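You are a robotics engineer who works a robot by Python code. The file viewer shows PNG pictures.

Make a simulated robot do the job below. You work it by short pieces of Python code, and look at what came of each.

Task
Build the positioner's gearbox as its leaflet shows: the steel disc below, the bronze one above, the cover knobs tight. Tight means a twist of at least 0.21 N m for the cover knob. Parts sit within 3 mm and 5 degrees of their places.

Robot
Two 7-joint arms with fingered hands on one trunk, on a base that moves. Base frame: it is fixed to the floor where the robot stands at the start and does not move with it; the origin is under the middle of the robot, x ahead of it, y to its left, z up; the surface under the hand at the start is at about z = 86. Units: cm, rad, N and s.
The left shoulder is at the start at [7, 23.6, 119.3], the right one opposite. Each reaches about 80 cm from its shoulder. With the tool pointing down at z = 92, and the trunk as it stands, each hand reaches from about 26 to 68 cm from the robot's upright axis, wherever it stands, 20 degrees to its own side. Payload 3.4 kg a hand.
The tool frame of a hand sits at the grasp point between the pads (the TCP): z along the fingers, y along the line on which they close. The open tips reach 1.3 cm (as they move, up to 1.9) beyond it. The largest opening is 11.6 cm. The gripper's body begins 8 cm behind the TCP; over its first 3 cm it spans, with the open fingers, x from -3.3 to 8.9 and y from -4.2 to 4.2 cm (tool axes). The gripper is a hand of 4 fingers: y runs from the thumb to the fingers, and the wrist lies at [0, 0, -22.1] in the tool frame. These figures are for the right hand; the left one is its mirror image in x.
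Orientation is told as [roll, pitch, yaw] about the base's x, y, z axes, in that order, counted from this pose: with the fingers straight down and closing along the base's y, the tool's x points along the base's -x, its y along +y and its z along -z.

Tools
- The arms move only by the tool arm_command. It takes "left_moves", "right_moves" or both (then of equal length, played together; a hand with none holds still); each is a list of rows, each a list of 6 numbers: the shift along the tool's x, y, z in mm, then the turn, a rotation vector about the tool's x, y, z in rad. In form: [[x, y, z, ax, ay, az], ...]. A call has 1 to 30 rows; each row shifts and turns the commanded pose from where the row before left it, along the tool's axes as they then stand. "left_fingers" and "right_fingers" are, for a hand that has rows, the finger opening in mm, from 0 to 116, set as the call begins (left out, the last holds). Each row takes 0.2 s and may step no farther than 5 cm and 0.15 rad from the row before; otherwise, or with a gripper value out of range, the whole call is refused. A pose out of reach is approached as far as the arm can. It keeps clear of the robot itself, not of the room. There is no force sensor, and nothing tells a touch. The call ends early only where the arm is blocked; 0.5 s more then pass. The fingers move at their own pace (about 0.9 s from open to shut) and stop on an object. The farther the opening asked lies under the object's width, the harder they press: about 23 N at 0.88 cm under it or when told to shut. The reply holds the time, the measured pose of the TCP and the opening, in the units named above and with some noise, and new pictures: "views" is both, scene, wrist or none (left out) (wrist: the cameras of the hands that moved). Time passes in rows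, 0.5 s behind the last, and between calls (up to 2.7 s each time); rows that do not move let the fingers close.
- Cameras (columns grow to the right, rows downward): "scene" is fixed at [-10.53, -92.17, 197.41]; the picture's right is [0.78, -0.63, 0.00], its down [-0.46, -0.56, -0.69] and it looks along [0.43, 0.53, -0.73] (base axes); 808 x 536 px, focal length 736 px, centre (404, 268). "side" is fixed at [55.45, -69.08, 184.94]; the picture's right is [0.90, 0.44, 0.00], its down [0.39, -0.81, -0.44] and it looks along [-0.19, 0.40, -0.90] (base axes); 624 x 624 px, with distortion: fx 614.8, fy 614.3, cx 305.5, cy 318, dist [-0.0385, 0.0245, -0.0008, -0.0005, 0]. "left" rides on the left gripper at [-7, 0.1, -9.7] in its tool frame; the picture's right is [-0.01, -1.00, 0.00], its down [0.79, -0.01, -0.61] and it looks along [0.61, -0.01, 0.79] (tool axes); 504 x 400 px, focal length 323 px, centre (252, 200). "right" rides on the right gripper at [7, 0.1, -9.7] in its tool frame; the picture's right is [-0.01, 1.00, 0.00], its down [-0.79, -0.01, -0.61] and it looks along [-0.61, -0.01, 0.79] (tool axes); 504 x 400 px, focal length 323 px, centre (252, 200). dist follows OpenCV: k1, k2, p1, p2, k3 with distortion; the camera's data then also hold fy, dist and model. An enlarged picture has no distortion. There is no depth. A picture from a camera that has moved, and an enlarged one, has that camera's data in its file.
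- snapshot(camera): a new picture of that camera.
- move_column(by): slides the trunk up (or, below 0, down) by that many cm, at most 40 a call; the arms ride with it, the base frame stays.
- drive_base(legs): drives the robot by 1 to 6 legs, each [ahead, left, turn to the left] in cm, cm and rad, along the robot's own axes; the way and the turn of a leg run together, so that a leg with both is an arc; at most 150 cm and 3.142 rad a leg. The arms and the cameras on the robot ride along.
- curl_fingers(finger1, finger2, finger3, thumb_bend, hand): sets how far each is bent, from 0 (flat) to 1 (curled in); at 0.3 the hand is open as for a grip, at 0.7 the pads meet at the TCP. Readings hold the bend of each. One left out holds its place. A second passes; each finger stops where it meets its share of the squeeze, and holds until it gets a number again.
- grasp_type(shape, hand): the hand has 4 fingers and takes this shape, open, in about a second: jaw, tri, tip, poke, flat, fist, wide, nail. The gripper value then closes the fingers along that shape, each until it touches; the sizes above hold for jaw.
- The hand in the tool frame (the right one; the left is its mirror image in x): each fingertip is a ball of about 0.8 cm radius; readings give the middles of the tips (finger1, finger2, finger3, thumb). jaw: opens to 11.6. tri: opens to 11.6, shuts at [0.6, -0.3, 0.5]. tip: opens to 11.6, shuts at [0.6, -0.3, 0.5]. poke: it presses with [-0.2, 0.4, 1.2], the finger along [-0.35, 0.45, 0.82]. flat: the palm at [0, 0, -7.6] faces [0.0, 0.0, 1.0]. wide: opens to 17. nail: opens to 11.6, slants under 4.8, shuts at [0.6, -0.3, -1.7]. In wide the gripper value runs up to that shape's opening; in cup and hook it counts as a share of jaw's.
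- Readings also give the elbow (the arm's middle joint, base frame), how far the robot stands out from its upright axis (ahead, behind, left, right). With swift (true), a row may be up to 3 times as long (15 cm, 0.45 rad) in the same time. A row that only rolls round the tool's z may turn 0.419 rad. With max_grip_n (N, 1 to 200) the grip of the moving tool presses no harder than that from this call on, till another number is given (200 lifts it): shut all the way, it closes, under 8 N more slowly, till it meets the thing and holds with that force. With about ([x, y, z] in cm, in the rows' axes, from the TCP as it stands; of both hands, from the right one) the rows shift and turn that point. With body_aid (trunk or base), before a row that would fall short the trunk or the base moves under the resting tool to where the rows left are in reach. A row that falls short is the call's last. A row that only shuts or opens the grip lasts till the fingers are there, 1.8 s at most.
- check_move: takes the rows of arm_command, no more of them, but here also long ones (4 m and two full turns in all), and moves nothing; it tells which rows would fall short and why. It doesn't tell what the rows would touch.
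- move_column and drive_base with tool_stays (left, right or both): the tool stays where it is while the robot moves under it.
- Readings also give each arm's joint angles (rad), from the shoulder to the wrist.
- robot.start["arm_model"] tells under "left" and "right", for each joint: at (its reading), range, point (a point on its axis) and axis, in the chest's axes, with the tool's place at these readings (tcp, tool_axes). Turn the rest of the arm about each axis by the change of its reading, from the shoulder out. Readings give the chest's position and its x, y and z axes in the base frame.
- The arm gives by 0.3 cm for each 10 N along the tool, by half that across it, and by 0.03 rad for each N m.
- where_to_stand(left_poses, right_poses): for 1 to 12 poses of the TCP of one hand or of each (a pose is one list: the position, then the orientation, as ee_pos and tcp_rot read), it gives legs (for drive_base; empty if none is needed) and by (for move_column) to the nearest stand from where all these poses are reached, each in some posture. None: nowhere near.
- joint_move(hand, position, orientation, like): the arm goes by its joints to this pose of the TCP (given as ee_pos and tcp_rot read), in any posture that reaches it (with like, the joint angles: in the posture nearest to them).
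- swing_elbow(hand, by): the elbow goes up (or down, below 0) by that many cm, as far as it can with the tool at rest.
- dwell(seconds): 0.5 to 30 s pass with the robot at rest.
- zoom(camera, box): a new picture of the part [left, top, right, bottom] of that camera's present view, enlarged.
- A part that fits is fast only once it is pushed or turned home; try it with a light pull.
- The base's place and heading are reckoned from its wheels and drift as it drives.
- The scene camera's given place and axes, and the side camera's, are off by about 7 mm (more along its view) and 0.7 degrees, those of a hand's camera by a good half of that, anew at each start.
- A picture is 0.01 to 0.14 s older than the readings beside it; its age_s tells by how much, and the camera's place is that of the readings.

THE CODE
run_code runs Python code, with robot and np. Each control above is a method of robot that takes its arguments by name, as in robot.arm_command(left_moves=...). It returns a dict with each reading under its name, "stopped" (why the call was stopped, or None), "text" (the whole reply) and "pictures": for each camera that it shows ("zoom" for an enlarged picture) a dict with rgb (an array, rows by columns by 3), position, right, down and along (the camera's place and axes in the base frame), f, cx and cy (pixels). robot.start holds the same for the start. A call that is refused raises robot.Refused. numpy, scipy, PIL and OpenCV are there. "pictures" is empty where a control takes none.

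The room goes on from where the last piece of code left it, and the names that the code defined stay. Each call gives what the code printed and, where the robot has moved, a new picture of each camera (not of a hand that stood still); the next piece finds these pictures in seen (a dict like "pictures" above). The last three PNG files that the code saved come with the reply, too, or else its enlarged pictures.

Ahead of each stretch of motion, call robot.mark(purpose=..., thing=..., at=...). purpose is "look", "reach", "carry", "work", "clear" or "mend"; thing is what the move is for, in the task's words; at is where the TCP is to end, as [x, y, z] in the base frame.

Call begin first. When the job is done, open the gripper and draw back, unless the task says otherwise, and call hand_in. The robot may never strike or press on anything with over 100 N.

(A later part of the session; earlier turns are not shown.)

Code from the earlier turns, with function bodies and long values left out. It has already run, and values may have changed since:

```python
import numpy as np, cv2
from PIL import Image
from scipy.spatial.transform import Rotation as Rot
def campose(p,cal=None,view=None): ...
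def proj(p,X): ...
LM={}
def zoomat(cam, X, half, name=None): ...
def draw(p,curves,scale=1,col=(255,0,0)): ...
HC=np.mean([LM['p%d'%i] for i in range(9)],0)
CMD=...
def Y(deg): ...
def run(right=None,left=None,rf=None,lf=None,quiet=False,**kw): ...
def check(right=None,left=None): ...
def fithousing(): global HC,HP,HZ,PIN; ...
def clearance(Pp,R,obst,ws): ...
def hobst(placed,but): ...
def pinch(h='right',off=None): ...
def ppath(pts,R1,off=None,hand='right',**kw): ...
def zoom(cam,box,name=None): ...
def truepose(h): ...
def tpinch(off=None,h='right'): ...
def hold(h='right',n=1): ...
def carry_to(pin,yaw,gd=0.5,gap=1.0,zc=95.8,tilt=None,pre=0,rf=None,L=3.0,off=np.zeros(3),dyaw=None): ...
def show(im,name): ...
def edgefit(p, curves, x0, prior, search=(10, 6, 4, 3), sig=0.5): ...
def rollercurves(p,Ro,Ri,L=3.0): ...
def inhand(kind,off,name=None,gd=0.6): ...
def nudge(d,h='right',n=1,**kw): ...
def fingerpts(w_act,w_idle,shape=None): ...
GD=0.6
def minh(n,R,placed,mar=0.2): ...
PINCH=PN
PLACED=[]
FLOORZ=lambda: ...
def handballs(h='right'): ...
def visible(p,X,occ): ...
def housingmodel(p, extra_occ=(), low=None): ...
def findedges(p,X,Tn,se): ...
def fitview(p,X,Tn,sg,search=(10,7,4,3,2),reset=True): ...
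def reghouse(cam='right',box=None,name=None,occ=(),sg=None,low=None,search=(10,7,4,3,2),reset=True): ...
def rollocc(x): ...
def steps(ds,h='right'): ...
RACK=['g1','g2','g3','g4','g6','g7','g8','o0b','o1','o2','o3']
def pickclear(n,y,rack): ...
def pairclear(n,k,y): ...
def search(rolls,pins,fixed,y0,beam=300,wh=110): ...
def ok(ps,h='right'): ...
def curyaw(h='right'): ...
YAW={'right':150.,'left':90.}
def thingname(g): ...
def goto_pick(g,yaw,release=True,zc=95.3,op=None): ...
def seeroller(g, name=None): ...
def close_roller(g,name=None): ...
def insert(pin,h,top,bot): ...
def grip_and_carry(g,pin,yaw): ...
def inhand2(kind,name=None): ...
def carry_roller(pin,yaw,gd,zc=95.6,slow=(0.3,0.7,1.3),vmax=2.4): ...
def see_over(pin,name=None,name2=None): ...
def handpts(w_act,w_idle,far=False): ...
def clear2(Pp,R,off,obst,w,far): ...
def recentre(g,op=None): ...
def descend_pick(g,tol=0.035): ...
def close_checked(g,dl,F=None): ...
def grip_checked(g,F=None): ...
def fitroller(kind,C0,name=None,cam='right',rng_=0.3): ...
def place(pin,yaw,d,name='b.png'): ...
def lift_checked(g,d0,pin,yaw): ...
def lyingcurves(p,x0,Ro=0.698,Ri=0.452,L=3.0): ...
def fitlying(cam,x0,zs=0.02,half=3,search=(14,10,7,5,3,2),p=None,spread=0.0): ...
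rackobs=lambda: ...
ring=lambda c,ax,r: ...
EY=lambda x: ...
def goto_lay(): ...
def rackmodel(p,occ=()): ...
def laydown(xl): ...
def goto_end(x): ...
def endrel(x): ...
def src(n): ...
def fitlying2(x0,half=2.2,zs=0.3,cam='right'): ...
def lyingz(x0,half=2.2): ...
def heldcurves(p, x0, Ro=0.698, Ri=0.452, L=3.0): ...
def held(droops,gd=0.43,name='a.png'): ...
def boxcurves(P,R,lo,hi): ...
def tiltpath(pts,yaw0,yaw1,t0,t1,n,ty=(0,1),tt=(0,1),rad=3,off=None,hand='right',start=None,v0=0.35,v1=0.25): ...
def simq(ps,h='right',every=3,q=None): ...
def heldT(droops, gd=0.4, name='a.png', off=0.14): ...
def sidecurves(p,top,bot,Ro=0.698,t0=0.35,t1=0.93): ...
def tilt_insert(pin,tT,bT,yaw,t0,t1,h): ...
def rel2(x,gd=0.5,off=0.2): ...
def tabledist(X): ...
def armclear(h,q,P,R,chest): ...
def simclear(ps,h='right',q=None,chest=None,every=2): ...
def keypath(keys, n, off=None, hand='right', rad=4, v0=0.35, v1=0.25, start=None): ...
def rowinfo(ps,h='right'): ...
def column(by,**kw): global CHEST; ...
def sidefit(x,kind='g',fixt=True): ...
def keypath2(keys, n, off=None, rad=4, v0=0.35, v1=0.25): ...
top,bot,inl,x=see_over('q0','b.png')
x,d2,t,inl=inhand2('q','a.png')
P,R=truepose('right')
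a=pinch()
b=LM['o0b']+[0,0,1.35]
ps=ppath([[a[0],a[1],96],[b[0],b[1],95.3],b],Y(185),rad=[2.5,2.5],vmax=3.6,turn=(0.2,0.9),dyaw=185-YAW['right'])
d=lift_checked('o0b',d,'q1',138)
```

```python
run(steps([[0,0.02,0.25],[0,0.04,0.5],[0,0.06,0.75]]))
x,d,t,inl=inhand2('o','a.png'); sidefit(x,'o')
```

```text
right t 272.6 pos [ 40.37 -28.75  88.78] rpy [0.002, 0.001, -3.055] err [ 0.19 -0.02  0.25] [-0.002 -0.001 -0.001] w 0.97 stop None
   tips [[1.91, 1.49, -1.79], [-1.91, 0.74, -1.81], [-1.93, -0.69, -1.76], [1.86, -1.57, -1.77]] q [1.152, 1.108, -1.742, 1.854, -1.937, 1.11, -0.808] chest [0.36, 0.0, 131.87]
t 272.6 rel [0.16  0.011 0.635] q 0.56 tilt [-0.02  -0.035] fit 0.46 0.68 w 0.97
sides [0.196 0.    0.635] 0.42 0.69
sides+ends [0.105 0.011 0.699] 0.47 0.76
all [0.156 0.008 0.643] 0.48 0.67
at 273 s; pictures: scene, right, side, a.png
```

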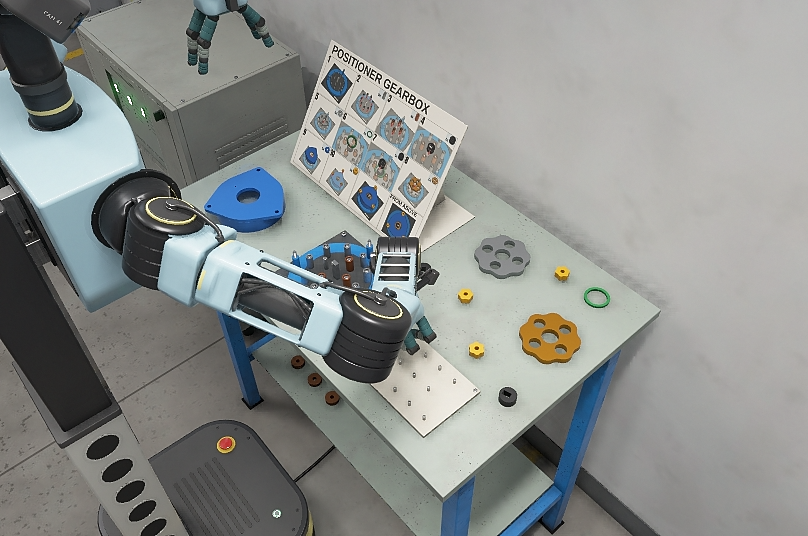

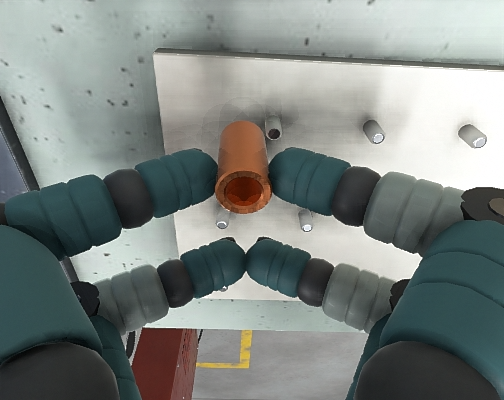

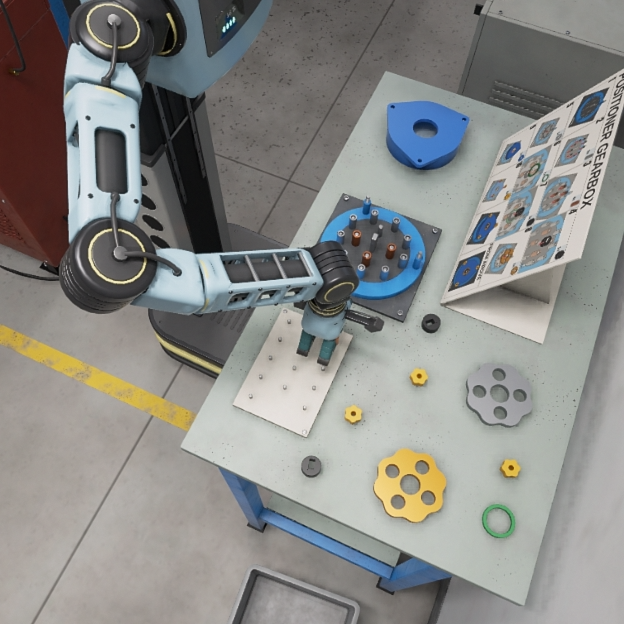

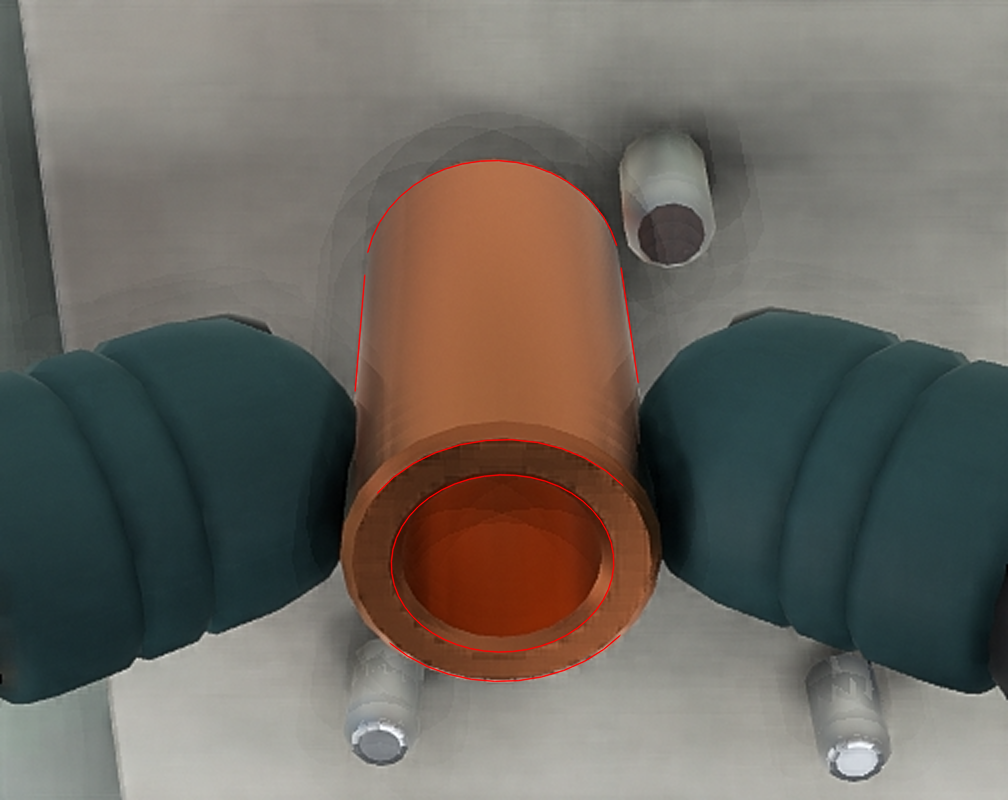

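```python
robot.mark(purpose='mend',thing='orange roller',at=(CMD['right'][0]+[0,0.25,-1.3]).tolist())
print(x[:3],LM['o0b'])
run(steps([[0,0.2,-0.4],[0,0.25,-0.85],[0,0.25,-1.15],[0,0.25,-1.33]]))
x,d,t,inl=inhand2('o','a.png'); print(x[:3])
```

```text
[ 42.1022 -28.6084  91.1669] [ 42.12   -28.4728  89.7881]
right t 273.9 pos [ 40.31 -28.57  87.43] rpy [0.002, 0.001, -3.055] err [ 0.13 -0.09  0.23] [-0.002 -0.001 -0.001] w 0.97 stop None
   tips [[1.91, 1.49, -1.79], [-1.91, 0.74, -1.81], [-1.93, -0.69, -1.76], [1.86, -1.57, -1.77]] q [1.129, 1.082, -1.751, 1.82, -1.953, 1.084, -0.803] chest [0.36, 0.0, 131.87]
t 273.9 rel [0.165 0.012 0.628] q 0.561 tilt [-0.019 -0.035] fit 0.4 0.76 w 0.97
[ 42.0382 -28.4295  89.8095]
at 274 s; pictures: scene, right, side, a.png
```

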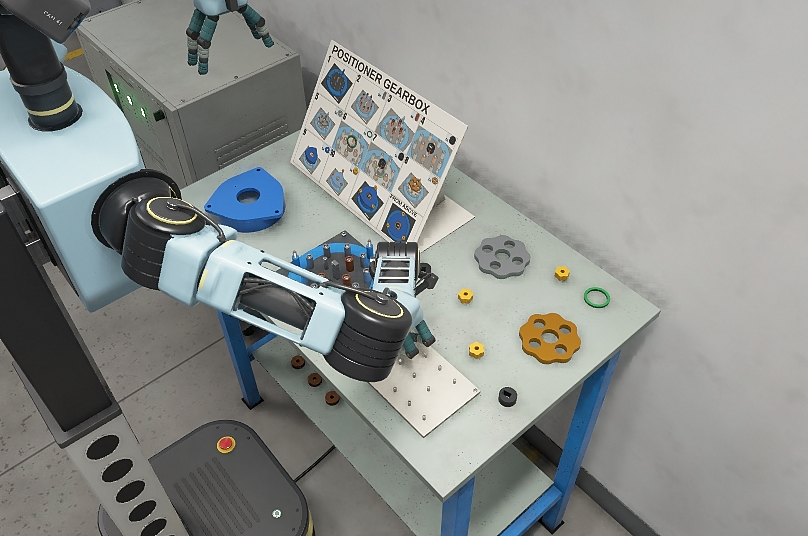

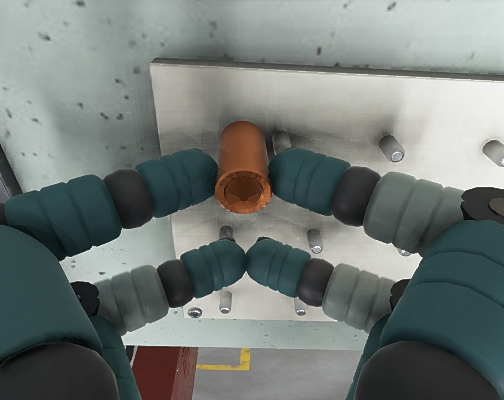

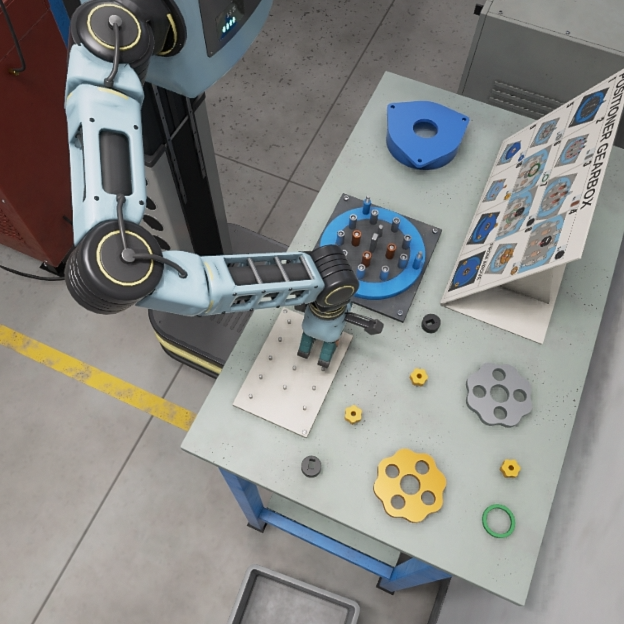

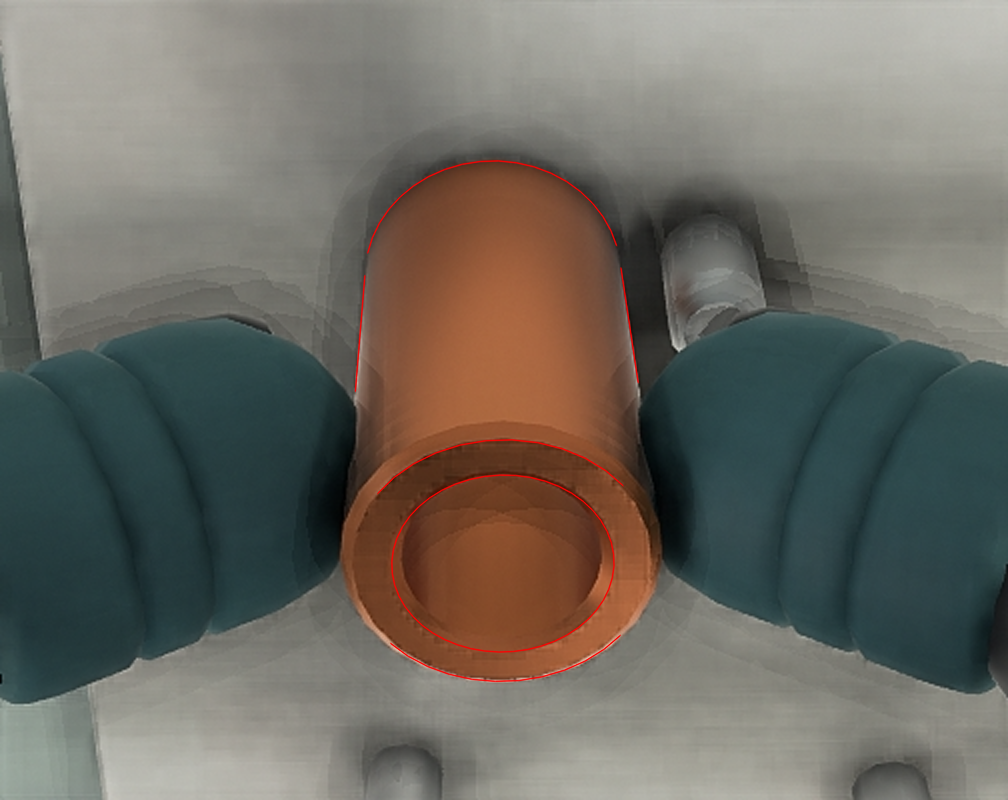

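```python
nudge([0,0,-0.12],quiet=True)
run(hold()+steps([[-0.06,0,0.04]]),rf=21,quiet=True)
x,d,t,inl=inhand2('o')
for k in range(3):
    if 0.025<d[0]<0.115 and abs(d[1])<0.13: break
    u=Rot.from_euler('z',np.radians(YAW['right'])).as_matrix(); nudge(u@np.array([(d[0]-0.07)*0.8,d[1]*0.7,0]),quiet=True); x,d,t,inl=inhand2('o')
d=close_checked('o0b',d,1.4)
d=lift_checked('o0b',d,'q1',138)
```

```text
t 275.5 rel [ 0.174 -0.047  0.743] q 0.642 tilt [-0.019 -0.001] fit 0.45 0.71 w 2.2
t 276.0 rel [ 0.085 -0.03   0.689] q 0.519 tilt [-0.02   0.001] fit 0.46 0.71 w 2.2
t 277.3 rel [ 0.043 -0.035  0.696] q 0.481 tilt [-0.02   0.002] fit 0.39 0.73 w 0.89
Traceback (most recent call last):
  File "code145", line 7, in <module>
    d=close_checked('o0b',d,1.4)
  File "code66", line 7, in close_checked
    if abs(d[0]-AIM)>0.09 or not -0.03<q1-q0<0.1 or inl<0.55 or np.abs(t).max()>0.05: raise RuntimeError('shifted on closing')
                                                                                      ^^^^^^^^^^^^^^^^^^^^^^^^^^^^^^^^^^^^^^^^
RuntimeError: shifted on closing
at 277 s; pictures: scene, side, 927_zoom.png, 930_zoom.png, 933_zoom.png
```

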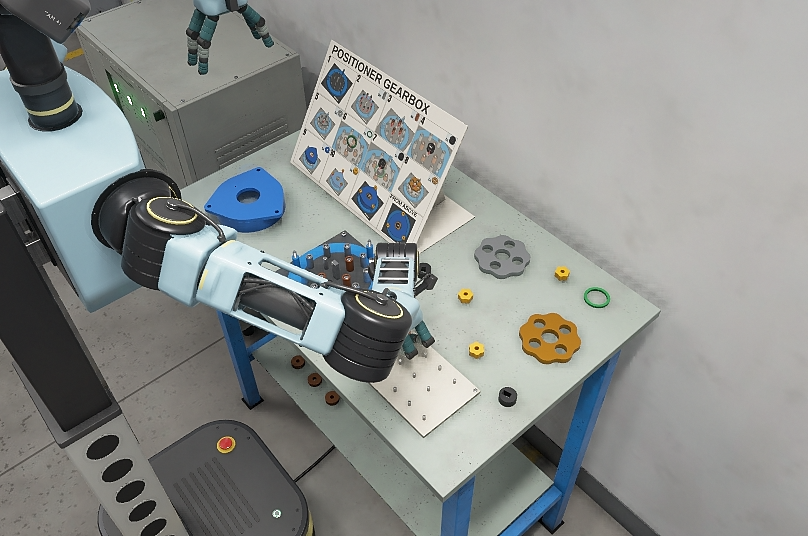

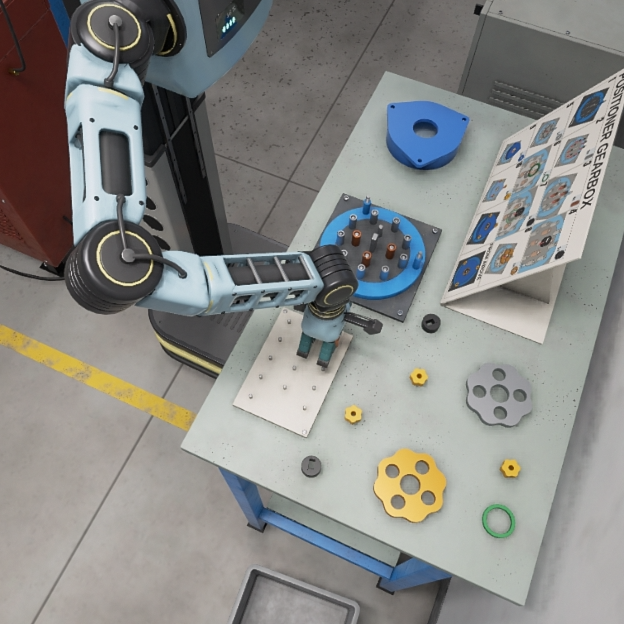

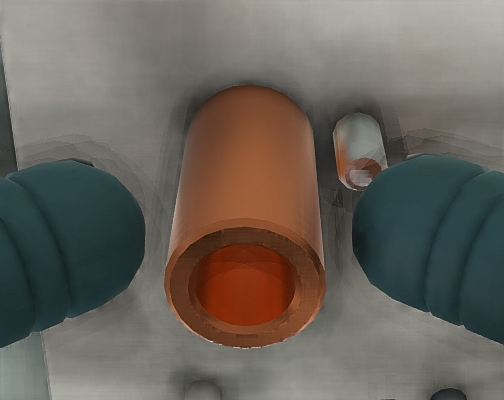

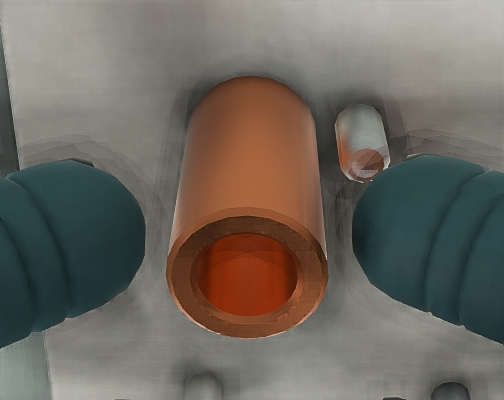

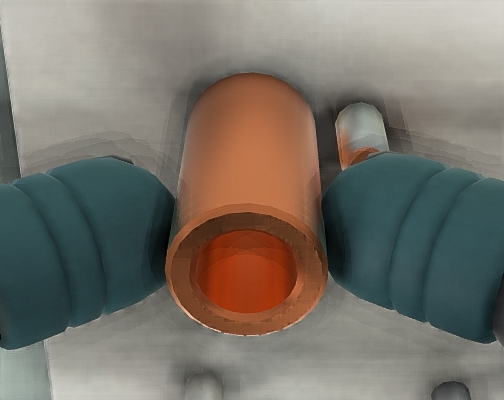

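```python
x,d,t,inl=inhand2('o')
d=lift_checked('o0b',d,'q1',138)
place('q1',138,d)
```

```text
t 277.3 rel [ 0.043 -0.035  0.695] q 0.481 tilt [-0.02   0.002] fit 0.4 0.74 w 0.89
t 278.6 rel [ 0.012 -0.029  0.755] q 0.488 tilt [-0.018 -0.02 ] fit 0.35 0.71 w 0.9
right t 282.7 pos [39.29 -3.52 92.6 ] rpy [-0.003, -0.001, 2.411] err [0.11 0.13 0.22] [ 0.003 -0.001  0.002] w 0.9 stop None
   tips [[1.87, 1.41, -1.67], [-1.93, 0.67, -1.8], [-1.98, -0.74, -1.77], [1.93, -1.46, -1.86]] q [1.117, 0.428, -1.614, 1.749, -2.023, 1.419, 0.524] chest [0.3, -0.02, 132.07]
t 282.7 rel [-0.02  -0.029  0.75 ] q 0.452 tilt [-0.012 -0.027] fit 0.25 0.81 w 0.9
housing reg right [-0.019 -0.095  0.03   0.     0.001 -0.   ] n 42 med 0.14 inl 0.83
top-pin [0.199 0.109 3.926] bottom-pin [0.279 0.145 0.926]
h 1.9549069630180438
right t 284.0 pos [39.23 -3.61 90.48] rpy [-0.005, -0.002, 2.411] err [0.31 0.18 0.07] [ 0.005 -0.002  0.002] w 0.9 stop None
   tips [[1.87, 1.41, -1.67], [-1.93, 0.67, -1.8], [-1.98, -0.74, -1.77], [1.93, -1.46, -1.86]] q [1.087, 0.422, -1.637, 1.717, -2.054, 1.381, 0.515] chest [0.3, -0.02, 132.07]
t 284.0 rel [-0.018 -0.029  0.741] q 0.449 tilt [-0.007 -0.027] fit 0.32 0.77 w 0.9
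at 284 s; pictures: scene, right, side, b.png, a.png
```

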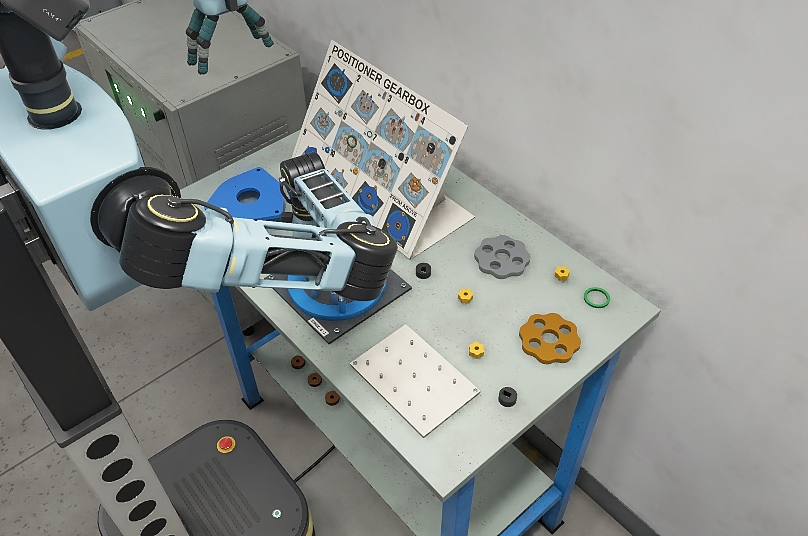

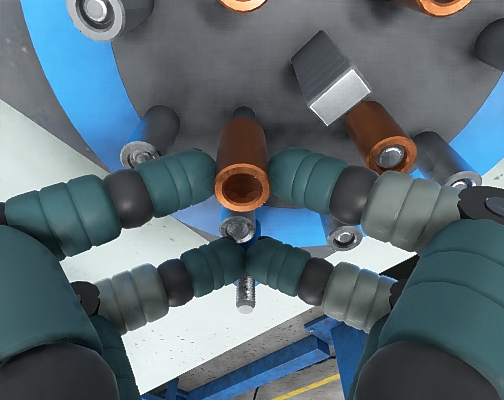

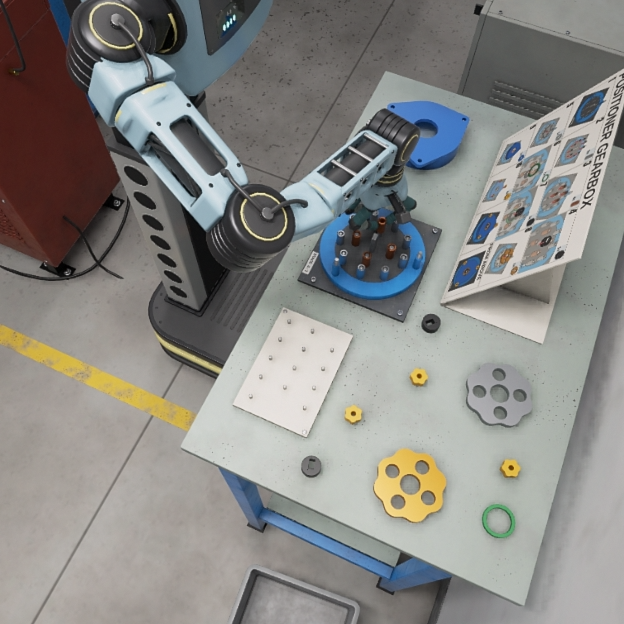

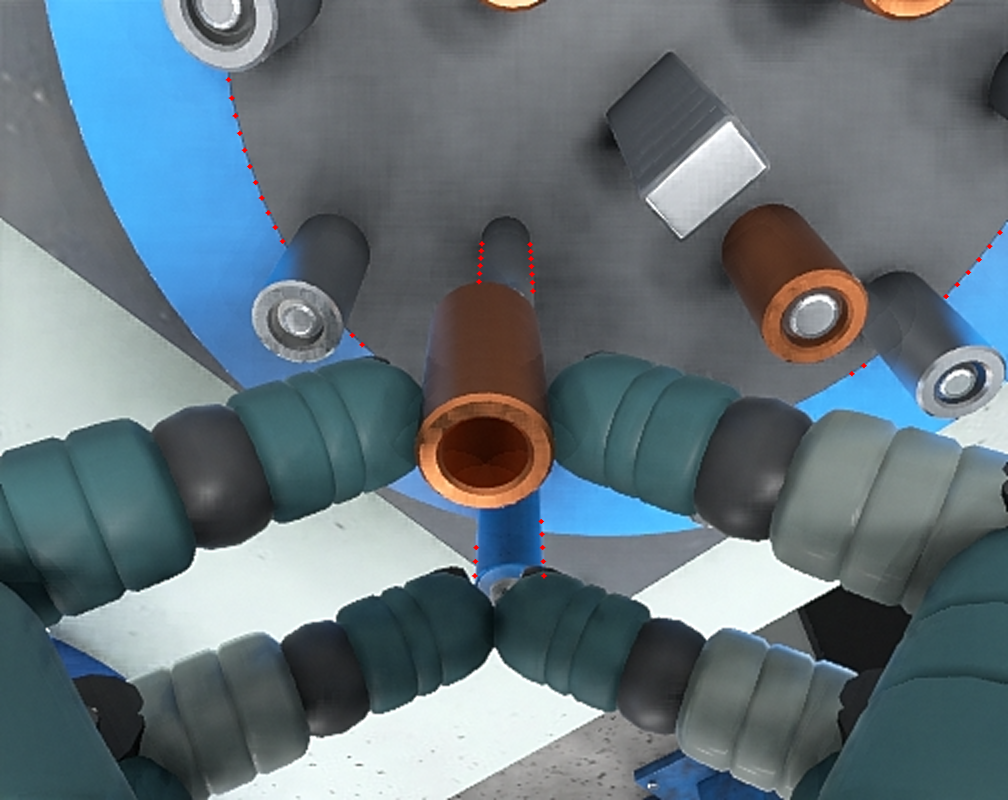

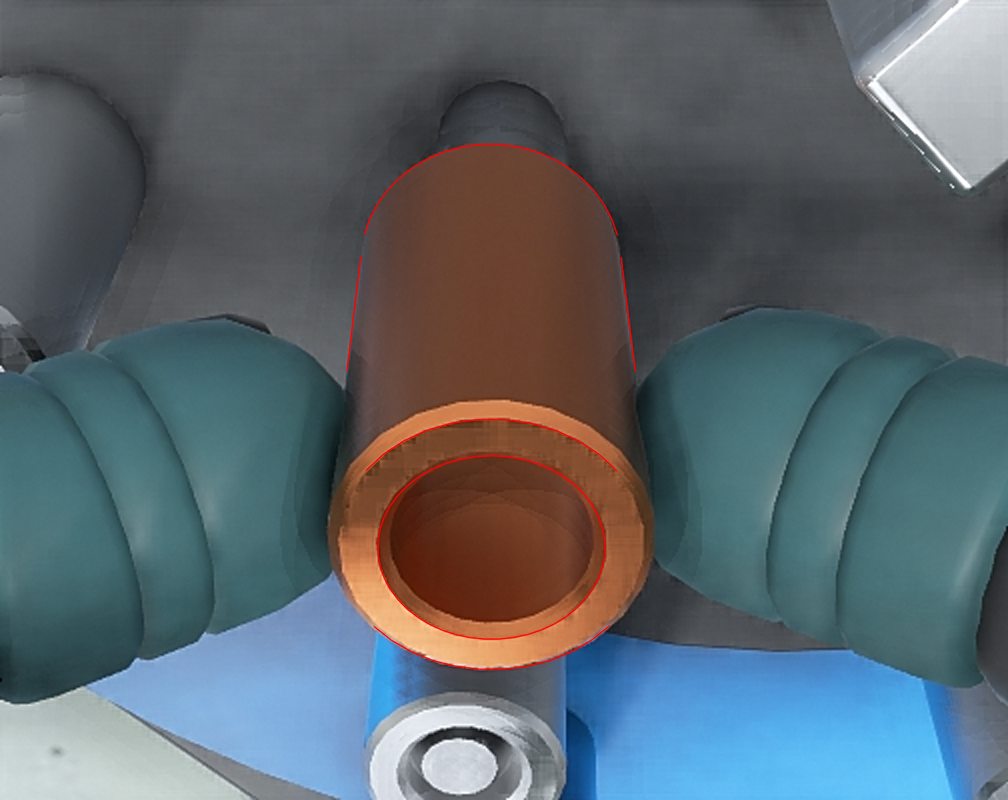

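```python
ZT=85.96
ims=[]
for c in([55.7,-17.0,87],[47.6,-49.0,87]):
    for cam in('side','scene'):
        p=zoomat(cam,np.array(c,float),2.5); uv=proj(p,np.array(c,float)).astype(int); a=p['rgb'][max(0,uv[1]-110):uv[1]+110,max(0,uv[0]-110):uv[0]+110]
        ims.append(np.array(Image.fromarray(a).resize((480,480),Image.BICUBIC)))
show(np.clip((np.vstack([np.hstack(ims[:2]),np.hstack(ims[2:])])/255.)**0.6*255,0,255).astype(np.uint8),'a.png')
print({k:np.round(v,2).tolist() for k,v in LM.items() if not k.startswith(('g','o','p','q'))}); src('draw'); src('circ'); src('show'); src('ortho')
```

```text
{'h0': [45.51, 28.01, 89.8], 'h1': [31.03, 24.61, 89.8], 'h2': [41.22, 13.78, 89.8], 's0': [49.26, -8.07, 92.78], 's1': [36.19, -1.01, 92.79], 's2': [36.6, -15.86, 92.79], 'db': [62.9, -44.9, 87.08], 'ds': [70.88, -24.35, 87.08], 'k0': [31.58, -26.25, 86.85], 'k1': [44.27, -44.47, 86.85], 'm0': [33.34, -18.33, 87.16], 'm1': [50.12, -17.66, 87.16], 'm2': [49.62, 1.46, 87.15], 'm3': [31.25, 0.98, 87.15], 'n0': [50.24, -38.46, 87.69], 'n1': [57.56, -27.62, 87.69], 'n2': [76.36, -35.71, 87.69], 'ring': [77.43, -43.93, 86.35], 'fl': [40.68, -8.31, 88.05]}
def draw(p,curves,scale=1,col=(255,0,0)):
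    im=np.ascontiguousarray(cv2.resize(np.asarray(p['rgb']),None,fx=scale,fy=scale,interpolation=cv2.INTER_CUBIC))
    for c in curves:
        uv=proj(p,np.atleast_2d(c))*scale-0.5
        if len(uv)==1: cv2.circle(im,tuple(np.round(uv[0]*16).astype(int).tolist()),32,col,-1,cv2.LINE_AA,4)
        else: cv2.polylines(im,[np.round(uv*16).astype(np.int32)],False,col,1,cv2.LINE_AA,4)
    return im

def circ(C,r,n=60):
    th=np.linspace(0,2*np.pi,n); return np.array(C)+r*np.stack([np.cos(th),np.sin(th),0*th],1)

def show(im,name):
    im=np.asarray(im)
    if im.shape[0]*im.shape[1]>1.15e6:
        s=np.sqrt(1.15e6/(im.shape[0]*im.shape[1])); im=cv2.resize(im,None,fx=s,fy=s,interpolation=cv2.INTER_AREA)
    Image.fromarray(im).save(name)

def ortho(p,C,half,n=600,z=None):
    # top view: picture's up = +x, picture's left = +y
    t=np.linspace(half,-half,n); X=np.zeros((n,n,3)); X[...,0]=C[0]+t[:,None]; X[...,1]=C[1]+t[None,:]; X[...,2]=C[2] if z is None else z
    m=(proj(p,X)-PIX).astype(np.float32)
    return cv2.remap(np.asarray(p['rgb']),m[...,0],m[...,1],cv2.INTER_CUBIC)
at 284 s; pictures: a.png
```

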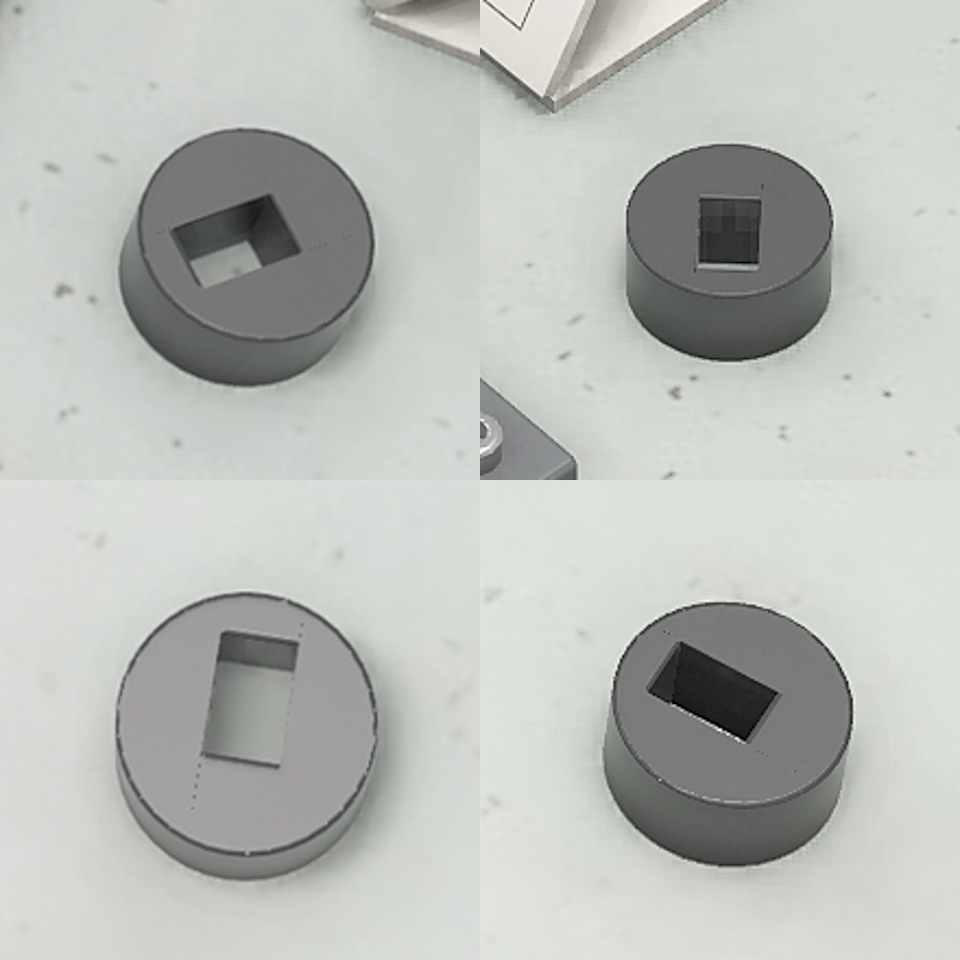

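```python
CAM=dict(R=1.58,H=1.45,a=1.53,b=0.94,e=0.3)
def camcurves(p,x0,geo=None,arcs=None):
    # x: top centre of body (3), heading of the body's offset, tilt x, tilt y, [R,H,a,b,e]
    o,_=campose(p)
    def f(x):
        R_,H,a,b,e=x[6:11] if len(x)>6 else [CAM[k] for k in'RHabe']
        M=Rot.from_rotvec([x[4],x[5],0]).as_matrix(); C=x[:3]; u=M@[np.cos(x[3]),np.sin(x[3]),0]; v=M@[-np.sin(x[3]),np.cos(x[3]),0]; n=M[:,2]
        h=(o-C)-n*((o-C)@n); h/=np.linalg.norm(h); s=np.cross(n,h)
        ring=lambda c,r,a0,a1,m:c+r*(np.outer(np.cos(np.linspace(a0,a1,m)),h)+np.outer(np.sin(np.linspace(a0,a1,m)),s))
        t=np.linspace(-.42,.42,8)[:,None]; S=C-u*e
        return [ring(C-n*0.03,R_-0.015,np.pi-1.4,np.pi+1.4,24),ring(C-n*(H-0.04),R_,-1.3,1.3,24),ring(C-n*0.03,R_-0.015,-1.3,1.3,20),S+u*a/2+v*b*t,S-u*a/2+v*b*t,S+v*b/2+u*a*t,S-v*b/2+u*a*t]
    return f
CAMX={}
for nm,c,hd in(('A',[55.7,-17.0],47),('B',[47.6,-49.0],-73)):
    for cam in('side','scene'):
        x0=np.r_[c,ZT+1.45,np.radians(hd),0,0]; p=zoomat(cam,x0[:3],2.5); best=None
        for dx in(-.2,0,.2):
            for dy in(-.2,0,.2):
                x1=np.r_[x0+[dx,dy,0,0,0,0],[CAM[k] for k in'RHabe']]; f=camcurves(p,x1)
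                r=edgefit(p,f,x1,np.array([.5,.5,.001,.3,1e-4,1e-4,.1,.2,.1,.1,.1]),search=(8,5,3,2))
                if best is None or r[2]-.2*r[1]>best[2]-.2*best[1]: best=r
        x,e,inl=best; print(nm,cam,x[:3].round(2),round(np.degrees(x[3]),1),x[6:].round(3),round(e,2),round(inl,2)); CAMX[nm,cam]=x
```

```text
A side [ 55.82 -16.99  87.41] 48.1 [1.596 1.584 1.544 0.972 0.337] 0.13 0.9
A scene [ 55.85 -17.    87.41] 48.4 [1.601 1.565 1.365 0.933 0.282] 0.09 0.93
B side [ 47.69 -49.05  87.41] -73.6 [1.584 1.792 1.506 0.959 0.287] 0.16 0.93
B scene [ 47.72 -49.07  87.41] -72.5 [1.6   1.565 1.504 0.924 0.315] 0.1 0.9
at 284 s; pictures: 954_zoom.png, 955_zoom.png, 956_zoom.png
```

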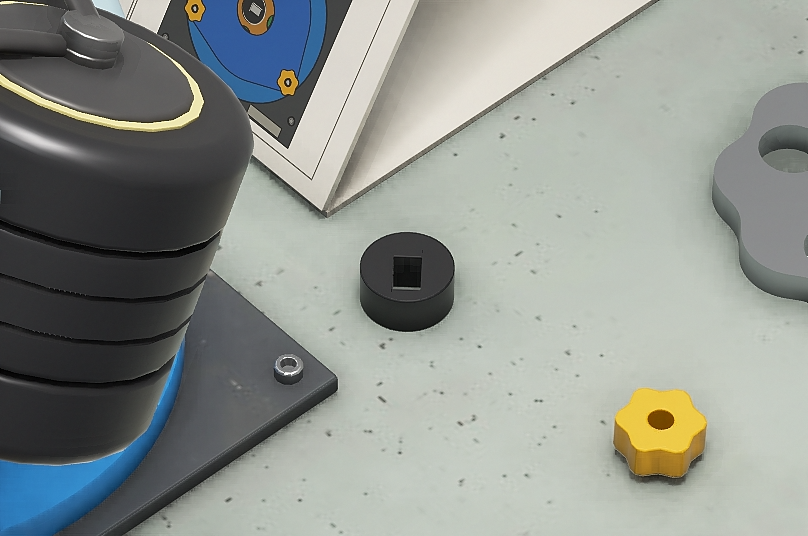

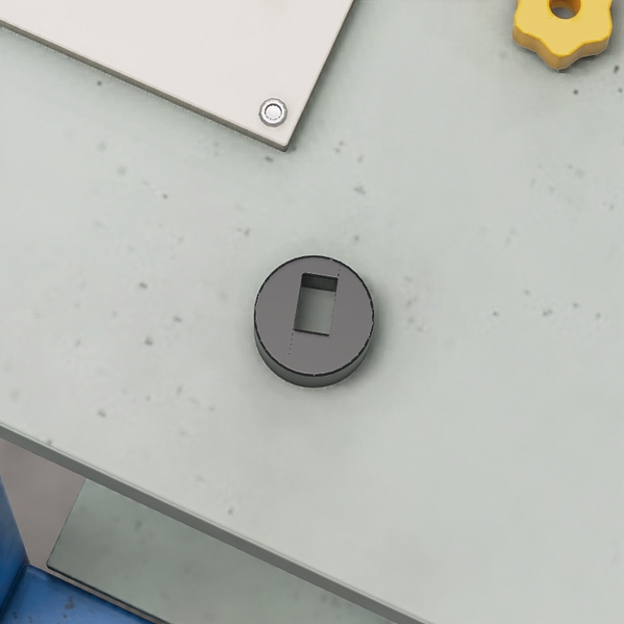

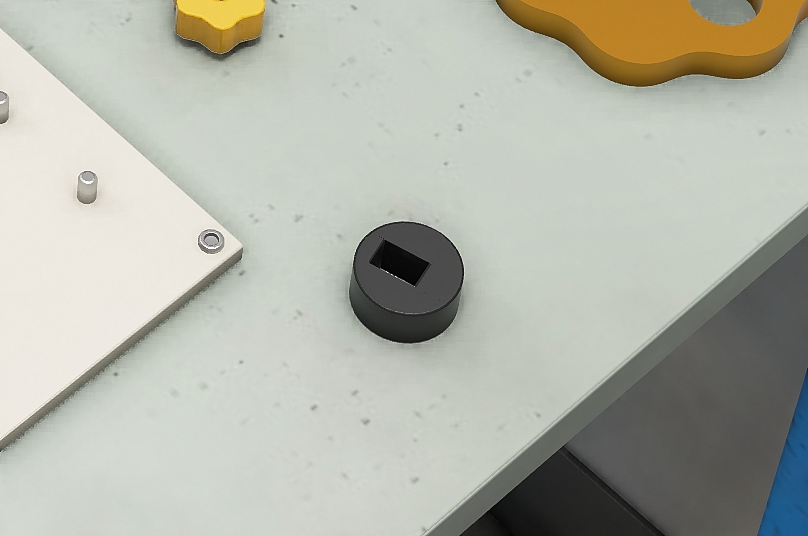

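```python
CAM.update(R=1.6,H=1.52,a=1.5,b=0.94,e=0.3)
PC=np.array([0,0,-1.75]); HYAW=1.58
uH=np.array([np.cos(np.radians(HYAW)),np.sin(np.radians(HYAW)),0]); vH=np.array([-uH[1],uH[0],0])
ob=hobst(PLACED,'x')[1:]
for sg in(-1,1):
    R=Y(180+HYAW); print([(h,round(float(clearance(np.r_[HC[:2],HZ+h]+sg*0.3*vH+R@(PINCH-PC),R,ob,[(1.3,1.3),(2.1,2.1)])),2)) for h in(1,0.5,0,-0.3,-0.6,-0.9,-1.2)])
CB=np.array([47.70,-49.06,ZT+1.52]); a=pinch(off=PC)
ps=keypath([(a,138,0),(a+[0,0,3.7],140,0),(CB+[-1,6,8],190,0),(CB+[0,0,2.2],197,0)],17,off=PC,rad=3); rowinfo(ps); print(check(ps).split('\n')[0])
print([round(float(clearance(P+R@PINCH,R,hobst(PLACED,'x'),[(2.6,2.6)])),2) for P,R in ps[:8]])
```

```text
[(1, 0.46), (0.5, 0.39), (0, 0.28), (-0.3, 0.28), (-0.6, 0.23), (-0.9, 0.01), (-1.2, -0.2)]
[(1, 0.46), (0.5, 0.39), (0, 0.28), (-0.3, 0.28), (-0.6, 0.06), (-0.9, -0.21), (-1.2, -0.51)]
max step 36.0 max turn 0.078 n 17
every row is in reach
[1.21, 1.98, 2.45, 2.36, 2.51, 3.66, 4.92, 6.65]
at 284 s; pictures: scene, side
```

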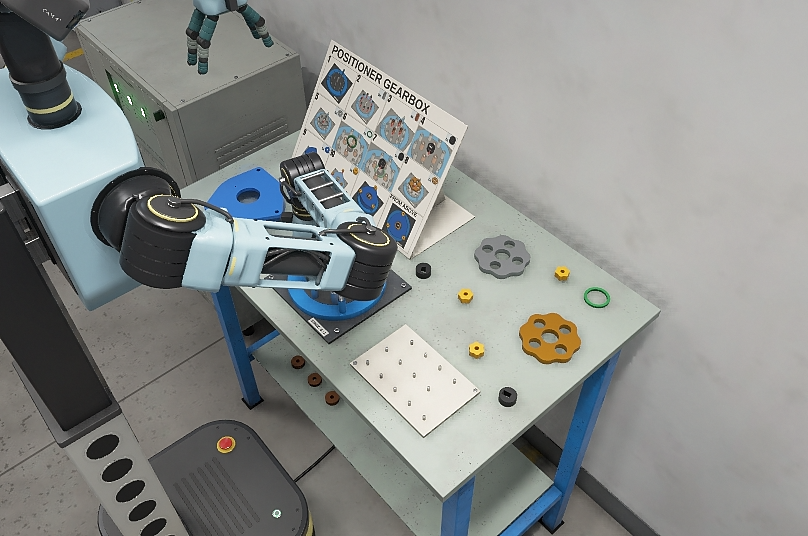

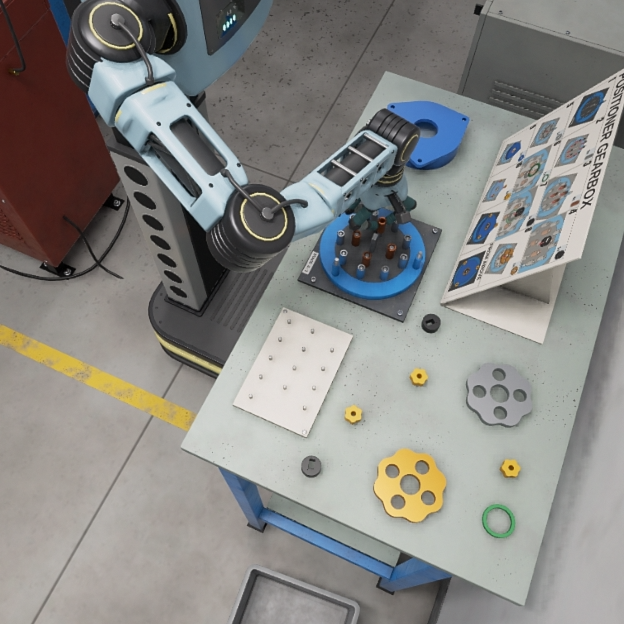

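```python
robot.mark(purpose='clear',thing='orange roller',at=(CMD['right'][0]+[0,0,3]).tolist())
run(hold(),rf=26,quiet=True)
robot.mark(purpose='reach',thing='first cam',at=(CB+[0,0,-0.4-1.75]).tolist())
run(ps); YAW['right']=197
def fitcam(x0,name=None,cam='right',tilt=1e-4,geo=False,half=2.6,spread=0.15,use=None):
    p=zoomat(cam,x0[:3]-[0,0,0.4],half); best=None
    for dx,dy in[(0,0)]+([(spread,0),(-spread,0),(0,spread),(0,-spread)] if spread else []):
        x1=np.array(x0[:6],float)+[dx,dy,0,0,0,0]; pr=np.array([.5,.5,.3,.3,tilt,tilt])
        if geo: x1=np.r_[x1,[CAM[k] for k in'RHabe']]; pr=np.r_[pr,.001,.2,.1,.1,.1]
        f0=camcurves(p,x1); f=f0 if use is None else (lambda x:use(f0(x)))
        r=edgefit(p,f,x1,pr,search=(12,8,5,3,2))
        if best is None or r[2]-.2*r[1]>best[2]-.2*best[1]: best=r+(f,)
    x,e,inl,f=best; P,R=truepose('right'); print(cam,'cam',x[:3].round(3),'head',round(np.degrees(x[3]),1),'tilt',x[4:6].round(3),x[6:].round(3),'in tool',(R.T@(x[:3]-P)-PC).round(3),'fit',round(e,2),round(inl,2))
    if name: show(draw(dict(p,rgb=np.clip((p['rgb']/255.)**0.6*255,0,255).astype(np.uint8)),f(x),2),name)
    return x
xc=fitcam(np.r_[CB,np.radians(-73),0,0],'a.png',geo=True)
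zoomat('side',np.r_[HC[:2],90],8,'c.png'); zoomat('scene',np.array([62,8,100.]),17,'b.png')
```

```text
right t 289.7 pos [ 47.92 -48.96  88.11] rpy [-0.002, 0.0, -2.849] err [0.22 0.1  0.18] [ 0.002  0.001 -0.004] w 2.58 stop None
   tips [[1.91, 2.15, -1.79], [-1.96, 2.1, -1.83], [-1.93, -2.05, -1.78], [1.88, -2.06, -1.85]] q [1.082, 1.066, -1.567, 1.07, -1.574, 1.086, -1.859] chest [0.34, -0.12, 132.1]
right cam [ 47.717 -49.058  87.473] head -73.1 tilt [-0.  0.] [1.6   1.418 1.563 0.944 0.292] in tool [-0.222  0.037  2.387] fit 0.21 0.92
at 290 s; pictures: scene, right, side, a.png, c.png, b.png
```

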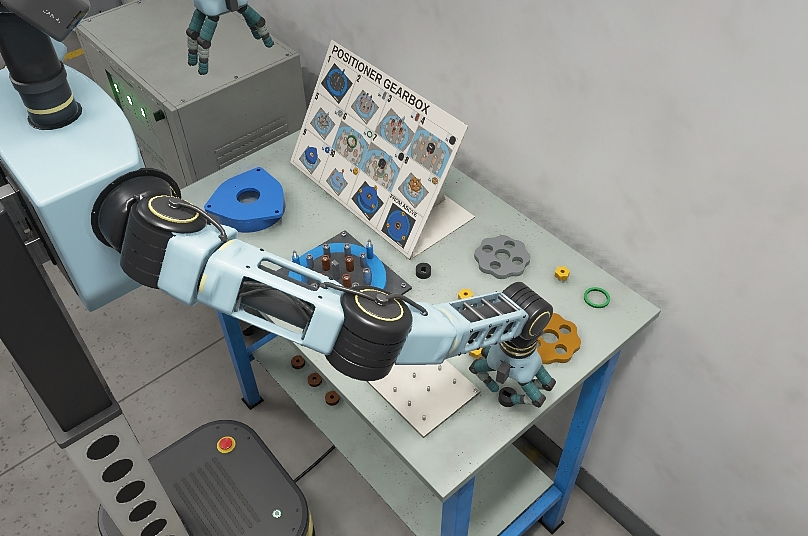

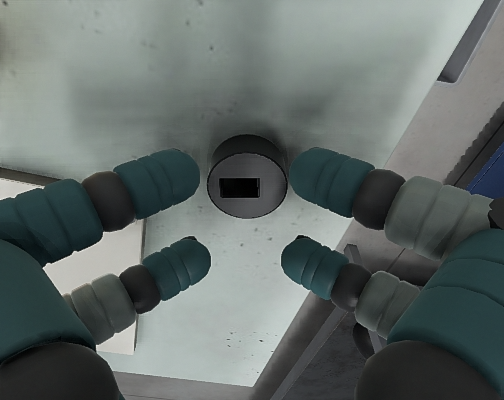

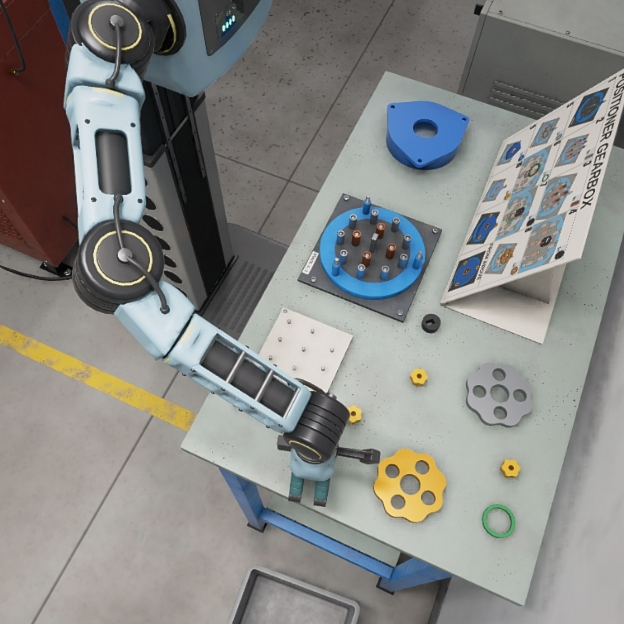

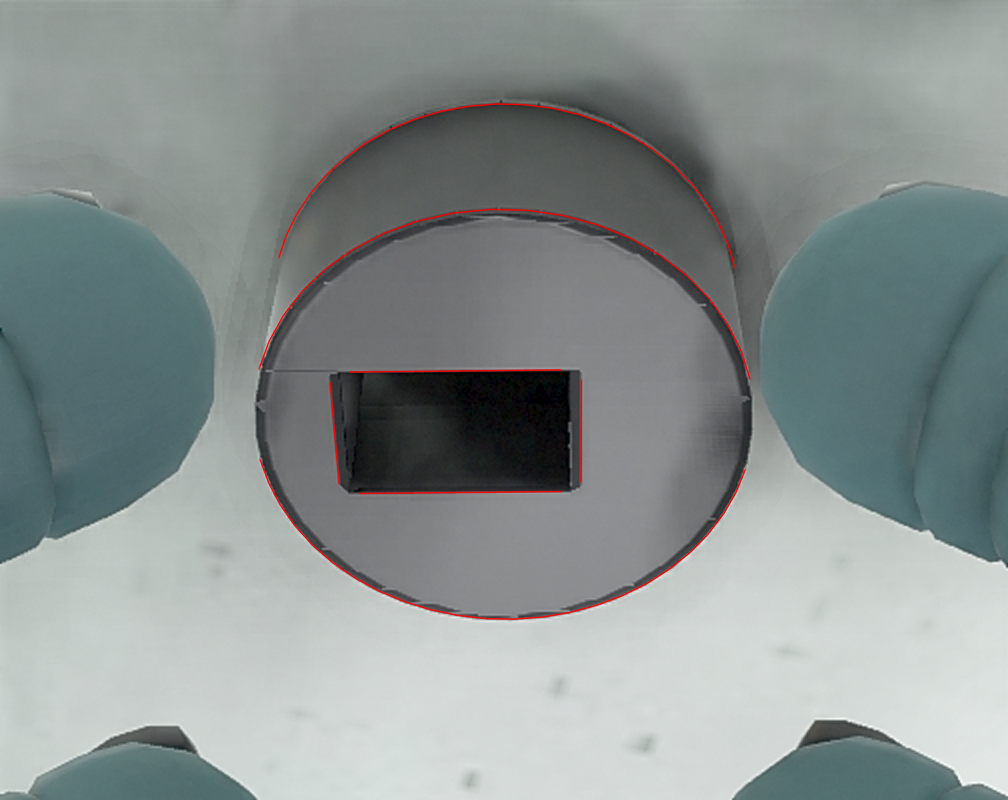

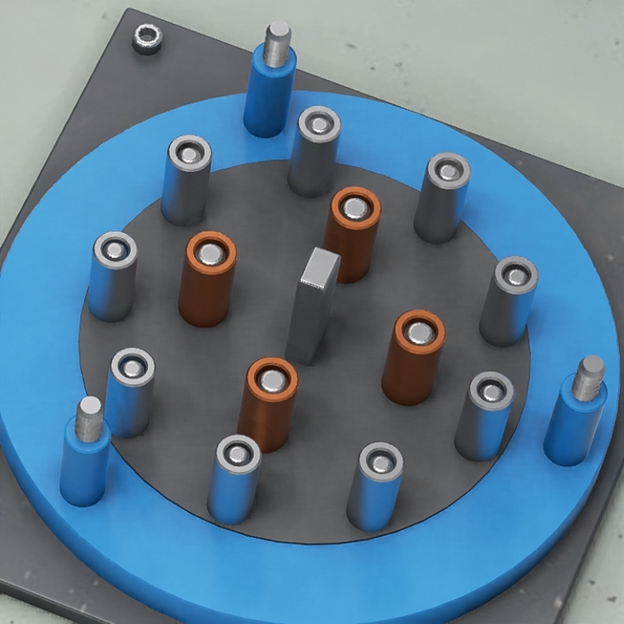

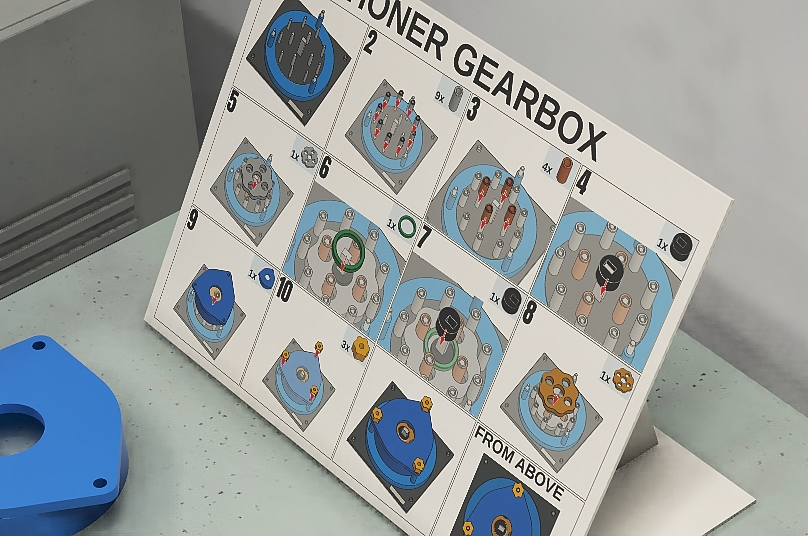

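```python
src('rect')
zoom('scene',[385,115,470,190],'a.png'); zoom('scene',[325,120,420,200],'b.png'); zoom('scene',[345,175,440,255],'c.png')
```

```text
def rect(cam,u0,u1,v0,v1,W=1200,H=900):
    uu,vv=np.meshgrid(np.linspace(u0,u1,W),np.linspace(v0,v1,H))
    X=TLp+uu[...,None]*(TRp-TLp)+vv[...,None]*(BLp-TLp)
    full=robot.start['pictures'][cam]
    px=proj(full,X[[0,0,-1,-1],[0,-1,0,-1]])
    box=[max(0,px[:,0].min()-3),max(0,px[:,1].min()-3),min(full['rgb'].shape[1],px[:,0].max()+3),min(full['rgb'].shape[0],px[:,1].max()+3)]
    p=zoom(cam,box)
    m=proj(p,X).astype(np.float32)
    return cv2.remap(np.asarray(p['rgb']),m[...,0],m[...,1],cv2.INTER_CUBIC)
at 290 s; pictures: a.png, b.png, c.png
```

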